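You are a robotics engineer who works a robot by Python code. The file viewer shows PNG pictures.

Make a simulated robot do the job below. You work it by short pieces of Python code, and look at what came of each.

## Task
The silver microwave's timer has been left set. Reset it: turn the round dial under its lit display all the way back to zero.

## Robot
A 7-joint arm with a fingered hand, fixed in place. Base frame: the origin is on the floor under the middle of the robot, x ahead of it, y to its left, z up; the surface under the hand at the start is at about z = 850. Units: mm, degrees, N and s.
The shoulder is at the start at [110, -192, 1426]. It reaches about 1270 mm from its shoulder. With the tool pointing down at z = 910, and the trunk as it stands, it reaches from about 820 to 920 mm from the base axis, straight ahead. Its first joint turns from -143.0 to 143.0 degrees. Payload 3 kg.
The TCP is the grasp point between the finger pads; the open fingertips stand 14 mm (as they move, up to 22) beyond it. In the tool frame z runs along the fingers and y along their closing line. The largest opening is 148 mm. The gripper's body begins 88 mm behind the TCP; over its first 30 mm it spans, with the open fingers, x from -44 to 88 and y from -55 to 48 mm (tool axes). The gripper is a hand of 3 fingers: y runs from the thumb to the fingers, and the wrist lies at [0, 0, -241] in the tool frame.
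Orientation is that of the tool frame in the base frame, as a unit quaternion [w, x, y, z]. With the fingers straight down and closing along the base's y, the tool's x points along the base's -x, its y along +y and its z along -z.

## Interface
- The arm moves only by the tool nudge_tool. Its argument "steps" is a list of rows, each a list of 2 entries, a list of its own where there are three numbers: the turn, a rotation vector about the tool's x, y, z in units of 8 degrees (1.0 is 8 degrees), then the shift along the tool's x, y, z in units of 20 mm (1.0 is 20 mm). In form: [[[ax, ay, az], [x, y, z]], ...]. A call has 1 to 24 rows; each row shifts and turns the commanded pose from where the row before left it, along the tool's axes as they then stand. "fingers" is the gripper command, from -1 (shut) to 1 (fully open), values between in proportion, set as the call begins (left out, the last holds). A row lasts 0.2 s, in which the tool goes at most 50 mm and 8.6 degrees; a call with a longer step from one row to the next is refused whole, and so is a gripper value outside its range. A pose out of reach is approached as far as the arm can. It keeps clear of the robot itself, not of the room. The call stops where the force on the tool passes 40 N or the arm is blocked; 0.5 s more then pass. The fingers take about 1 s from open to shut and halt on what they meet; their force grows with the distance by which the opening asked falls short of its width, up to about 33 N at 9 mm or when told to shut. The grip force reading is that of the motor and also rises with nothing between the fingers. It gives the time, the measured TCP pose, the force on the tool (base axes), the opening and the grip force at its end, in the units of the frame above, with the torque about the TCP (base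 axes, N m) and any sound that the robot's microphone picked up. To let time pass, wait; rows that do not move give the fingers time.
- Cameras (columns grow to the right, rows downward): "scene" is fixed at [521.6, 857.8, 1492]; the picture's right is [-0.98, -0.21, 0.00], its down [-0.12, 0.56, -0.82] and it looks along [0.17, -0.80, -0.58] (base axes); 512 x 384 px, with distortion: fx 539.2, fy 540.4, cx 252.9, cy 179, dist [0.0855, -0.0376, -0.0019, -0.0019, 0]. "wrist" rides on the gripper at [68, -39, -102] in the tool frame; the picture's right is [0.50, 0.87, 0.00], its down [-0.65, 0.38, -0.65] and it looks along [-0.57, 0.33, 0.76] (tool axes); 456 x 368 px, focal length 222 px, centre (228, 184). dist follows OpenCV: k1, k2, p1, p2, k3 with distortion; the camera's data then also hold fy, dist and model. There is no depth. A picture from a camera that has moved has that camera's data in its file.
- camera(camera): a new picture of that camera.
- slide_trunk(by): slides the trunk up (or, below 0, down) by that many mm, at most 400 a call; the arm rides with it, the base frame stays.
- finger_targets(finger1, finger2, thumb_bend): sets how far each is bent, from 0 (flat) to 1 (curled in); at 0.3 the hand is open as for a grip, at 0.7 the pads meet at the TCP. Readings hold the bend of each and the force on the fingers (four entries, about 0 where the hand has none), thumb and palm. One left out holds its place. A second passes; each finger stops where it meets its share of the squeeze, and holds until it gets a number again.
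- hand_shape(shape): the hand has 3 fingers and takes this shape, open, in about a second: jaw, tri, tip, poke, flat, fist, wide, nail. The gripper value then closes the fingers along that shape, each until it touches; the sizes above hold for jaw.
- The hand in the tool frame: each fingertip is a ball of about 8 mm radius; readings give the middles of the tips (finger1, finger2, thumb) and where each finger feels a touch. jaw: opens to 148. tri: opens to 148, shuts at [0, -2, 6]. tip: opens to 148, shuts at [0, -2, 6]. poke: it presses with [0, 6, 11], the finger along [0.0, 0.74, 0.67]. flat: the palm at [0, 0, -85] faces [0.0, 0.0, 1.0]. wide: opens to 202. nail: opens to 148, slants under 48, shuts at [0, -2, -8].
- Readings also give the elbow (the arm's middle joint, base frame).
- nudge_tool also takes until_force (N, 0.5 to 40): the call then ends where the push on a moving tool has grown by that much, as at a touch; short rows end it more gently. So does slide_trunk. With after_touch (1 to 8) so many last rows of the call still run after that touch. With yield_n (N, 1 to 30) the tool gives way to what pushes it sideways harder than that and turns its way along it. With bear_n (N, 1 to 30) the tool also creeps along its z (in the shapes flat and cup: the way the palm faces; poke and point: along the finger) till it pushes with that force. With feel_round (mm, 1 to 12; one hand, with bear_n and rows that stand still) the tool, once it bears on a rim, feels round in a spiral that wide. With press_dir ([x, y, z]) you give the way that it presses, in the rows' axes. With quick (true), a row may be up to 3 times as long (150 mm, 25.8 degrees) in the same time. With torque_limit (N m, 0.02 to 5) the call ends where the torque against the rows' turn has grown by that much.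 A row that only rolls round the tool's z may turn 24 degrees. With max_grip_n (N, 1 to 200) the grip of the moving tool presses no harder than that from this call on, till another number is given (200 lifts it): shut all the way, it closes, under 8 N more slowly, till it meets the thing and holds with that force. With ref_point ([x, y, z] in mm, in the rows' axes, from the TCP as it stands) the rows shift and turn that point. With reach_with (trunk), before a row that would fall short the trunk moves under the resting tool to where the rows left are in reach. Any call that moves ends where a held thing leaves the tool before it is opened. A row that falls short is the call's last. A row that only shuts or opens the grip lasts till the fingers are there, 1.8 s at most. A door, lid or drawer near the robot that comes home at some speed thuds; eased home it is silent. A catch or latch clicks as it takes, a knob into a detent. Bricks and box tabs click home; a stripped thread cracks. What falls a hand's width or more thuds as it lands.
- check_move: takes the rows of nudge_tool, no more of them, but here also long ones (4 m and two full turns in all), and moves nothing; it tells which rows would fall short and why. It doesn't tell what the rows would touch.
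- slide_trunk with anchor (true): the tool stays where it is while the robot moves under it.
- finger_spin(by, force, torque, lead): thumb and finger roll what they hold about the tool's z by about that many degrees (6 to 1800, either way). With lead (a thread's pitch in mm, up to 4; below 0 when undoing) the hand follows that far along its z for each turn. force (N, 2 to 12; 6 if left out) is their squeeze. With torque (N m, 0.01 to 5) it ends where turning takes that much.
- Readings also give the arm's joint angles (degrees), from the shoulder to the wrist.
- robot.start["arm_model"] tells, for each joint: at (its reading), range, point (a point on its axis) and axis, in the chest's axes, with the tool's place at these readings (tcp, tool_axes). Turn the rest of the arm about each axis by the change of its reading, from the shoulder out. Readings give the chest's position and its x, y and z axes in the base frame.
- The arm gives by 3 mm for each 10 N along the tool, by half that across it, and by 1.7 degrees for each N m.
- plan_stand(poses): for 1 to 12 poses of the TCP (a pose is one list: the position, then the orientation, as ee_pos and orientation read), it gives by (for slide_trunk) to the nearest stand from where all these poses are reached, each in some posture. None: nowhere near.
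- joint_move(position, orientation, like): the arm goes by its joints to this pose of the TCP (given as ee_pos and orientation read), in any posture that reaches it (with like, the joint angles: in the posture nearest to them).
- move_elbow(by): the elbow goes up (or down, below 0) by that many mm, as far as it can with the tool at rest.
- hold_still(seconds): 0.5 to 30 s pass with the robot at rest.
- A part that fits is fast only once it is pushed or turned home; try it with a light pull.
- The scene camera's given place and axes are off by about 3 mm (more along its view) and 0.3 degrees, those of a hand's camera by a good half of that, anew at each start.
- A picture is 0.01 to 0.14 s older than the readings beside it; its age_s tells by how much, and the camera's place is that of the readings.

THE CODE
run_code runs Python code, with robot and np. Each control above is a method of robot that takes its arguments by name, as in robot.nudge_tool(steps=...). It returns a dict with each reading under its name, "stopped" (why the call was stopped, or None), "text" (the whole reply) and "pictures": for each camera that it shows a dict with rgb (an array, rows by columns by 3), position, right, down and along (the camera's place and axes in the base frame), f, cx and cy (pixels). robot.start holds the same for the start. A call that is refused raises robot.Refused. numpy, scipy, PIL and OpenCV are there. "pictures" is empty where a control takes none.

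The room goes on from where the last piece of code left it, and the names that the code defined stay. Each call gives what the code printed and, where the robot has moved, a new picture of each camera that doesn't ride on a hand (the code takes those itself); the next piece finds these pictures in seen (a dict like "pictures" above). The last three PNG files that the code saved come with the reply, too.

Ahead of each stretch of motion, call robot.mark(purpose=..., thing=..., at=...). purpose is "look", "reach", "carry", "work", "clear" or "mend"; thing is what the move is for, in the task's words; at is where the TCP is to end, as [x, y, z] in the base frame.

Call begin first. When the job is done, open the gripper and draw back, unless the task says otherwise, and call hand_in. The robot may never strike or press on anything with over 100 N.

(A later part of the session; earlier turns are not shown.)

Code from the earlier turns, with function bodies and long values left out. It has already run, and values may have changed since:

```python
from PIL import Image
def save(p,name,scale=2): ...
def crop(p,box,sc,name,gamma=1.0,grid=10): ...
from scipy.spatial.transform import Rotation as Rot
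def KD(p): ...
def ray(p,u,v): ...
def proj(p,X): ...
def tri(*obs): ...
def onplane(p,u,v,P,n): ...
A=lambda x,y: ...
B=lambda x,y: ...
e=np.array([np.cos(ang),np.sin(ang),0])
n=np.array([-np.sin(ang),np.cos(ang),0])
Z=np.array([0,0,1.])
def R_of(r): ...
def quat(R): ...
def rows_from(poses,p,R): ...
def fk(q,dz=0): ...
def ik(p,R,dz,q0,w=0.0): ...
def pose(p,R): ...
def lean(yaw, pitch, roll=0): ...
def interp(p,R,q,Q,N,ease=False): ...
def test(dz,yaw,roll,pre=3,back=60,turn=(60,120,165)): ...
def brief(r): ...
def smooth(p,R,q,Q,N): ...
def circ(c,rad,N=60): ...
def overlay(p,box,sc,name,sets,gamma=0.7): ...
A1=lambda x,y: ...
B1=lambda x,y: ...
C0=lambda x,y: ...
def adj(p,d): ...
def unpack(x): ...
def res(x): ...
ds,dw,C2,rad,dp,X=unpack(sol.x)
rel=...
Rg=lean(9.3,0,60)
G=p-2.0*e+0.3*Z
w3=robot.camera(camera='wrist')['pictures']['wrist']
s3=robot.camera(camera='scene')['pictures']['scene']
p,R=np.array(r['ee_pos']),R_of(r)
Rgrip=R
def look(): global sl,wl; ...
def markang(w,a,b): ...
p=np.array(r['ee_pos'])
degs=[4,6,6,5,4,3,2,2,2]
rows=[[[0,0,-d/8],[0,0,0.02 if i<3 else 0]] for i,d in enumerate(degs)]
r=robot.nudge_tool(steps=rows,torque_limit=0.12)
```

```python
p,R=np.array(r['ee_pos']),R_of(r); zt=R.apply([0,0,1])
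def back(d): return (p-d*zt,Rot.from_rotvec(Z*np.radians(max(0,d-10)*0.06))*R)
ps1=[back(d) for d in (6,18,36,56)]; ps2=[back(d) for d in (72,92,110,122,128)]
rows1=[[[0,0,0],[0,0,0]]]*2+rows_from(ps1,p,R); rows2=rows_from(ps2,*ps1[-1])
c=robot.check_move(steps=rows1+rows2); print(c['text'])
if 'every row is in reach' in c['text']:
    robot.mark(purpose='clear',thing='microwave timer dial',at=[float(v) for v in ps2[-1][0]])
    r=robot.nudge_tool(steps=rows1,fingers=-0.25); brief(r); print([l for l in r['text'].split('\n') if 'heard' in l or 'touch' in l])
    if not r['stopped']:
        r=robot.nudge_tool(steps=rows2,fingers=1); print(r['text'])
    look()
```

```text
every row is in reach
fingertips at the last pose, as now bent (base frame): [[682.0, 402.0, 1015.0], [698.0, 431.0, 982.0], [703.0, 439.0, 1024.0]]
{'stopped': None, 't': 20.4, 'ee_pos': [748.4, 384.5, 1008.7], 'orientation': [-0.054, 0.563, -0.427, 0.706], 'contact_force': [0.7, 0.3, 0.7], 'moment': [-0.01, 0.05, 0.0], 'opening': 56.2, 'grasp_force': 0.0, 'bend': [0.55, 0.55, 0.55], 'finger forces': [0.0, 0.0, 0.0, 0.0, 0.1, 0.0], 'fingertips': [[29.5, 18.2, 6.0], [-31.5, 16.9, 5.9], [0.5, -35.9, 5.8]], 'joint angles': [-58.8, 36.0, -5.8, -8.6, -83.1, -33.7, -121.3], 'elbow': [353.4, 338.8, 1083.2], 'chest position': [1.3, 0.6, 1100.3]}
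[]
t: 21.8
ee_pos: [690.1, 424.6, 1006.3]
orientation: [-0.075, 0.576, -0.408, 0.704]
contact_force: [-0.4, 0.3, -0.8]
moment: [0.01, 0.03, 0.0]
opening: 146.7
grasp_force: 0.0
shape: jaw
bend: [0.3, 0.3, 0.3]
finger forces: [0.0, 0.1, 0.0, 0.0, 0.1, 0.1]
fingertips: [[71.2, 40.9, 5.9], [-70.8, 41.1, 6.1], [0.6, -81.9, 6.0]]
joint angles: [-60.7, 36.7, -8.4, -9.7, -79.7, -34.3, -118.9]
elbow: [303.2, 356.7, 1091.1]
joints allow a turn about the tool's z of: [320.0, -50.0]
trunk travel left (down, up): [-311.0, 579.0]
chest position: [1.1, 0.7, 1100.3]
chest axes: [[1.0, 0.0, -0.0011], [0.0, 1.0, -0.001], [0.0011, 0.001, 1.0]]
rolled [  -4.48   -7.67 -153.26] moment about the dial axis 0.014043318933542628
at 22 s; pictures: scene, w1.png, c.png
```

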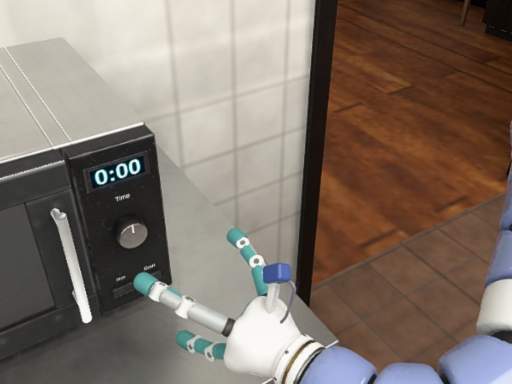

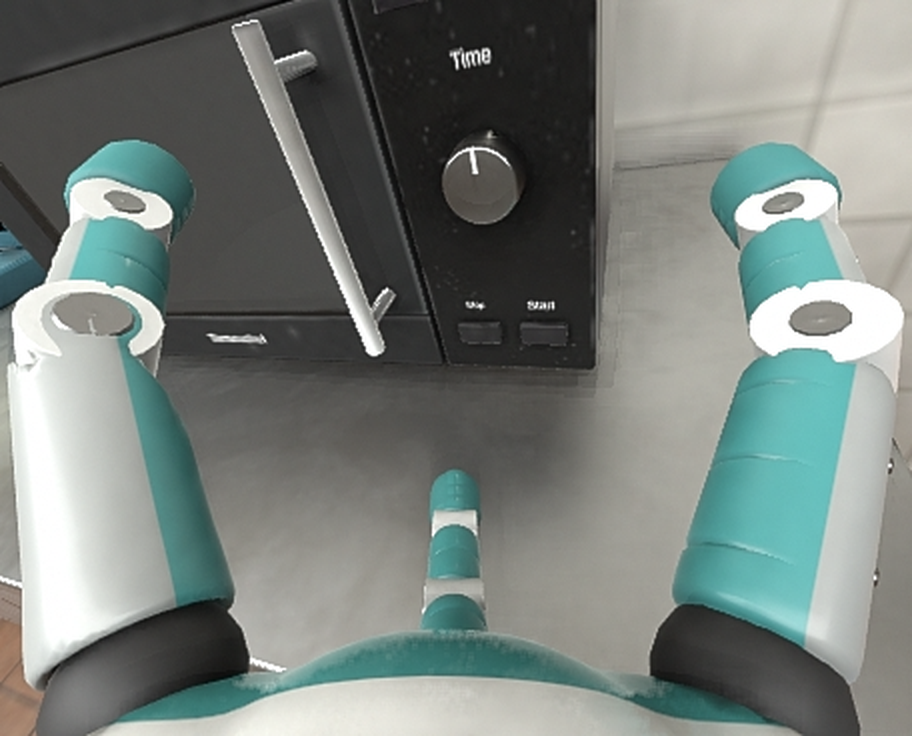

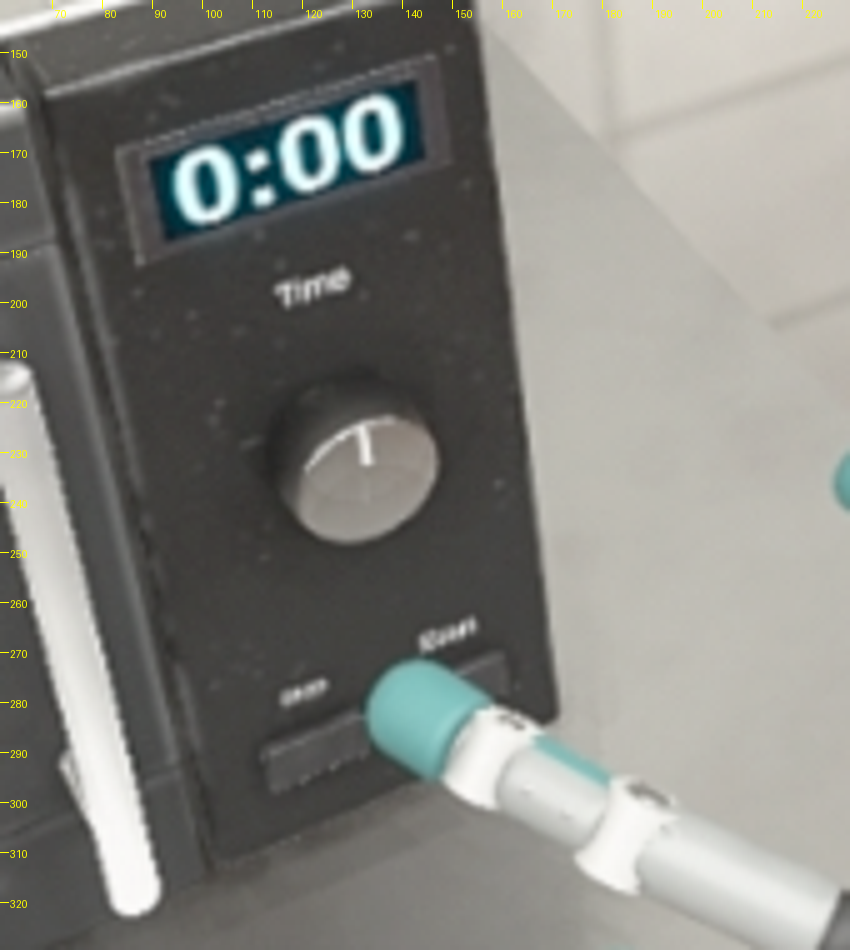

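Request:
hand_in()

```text
Handed in.
```

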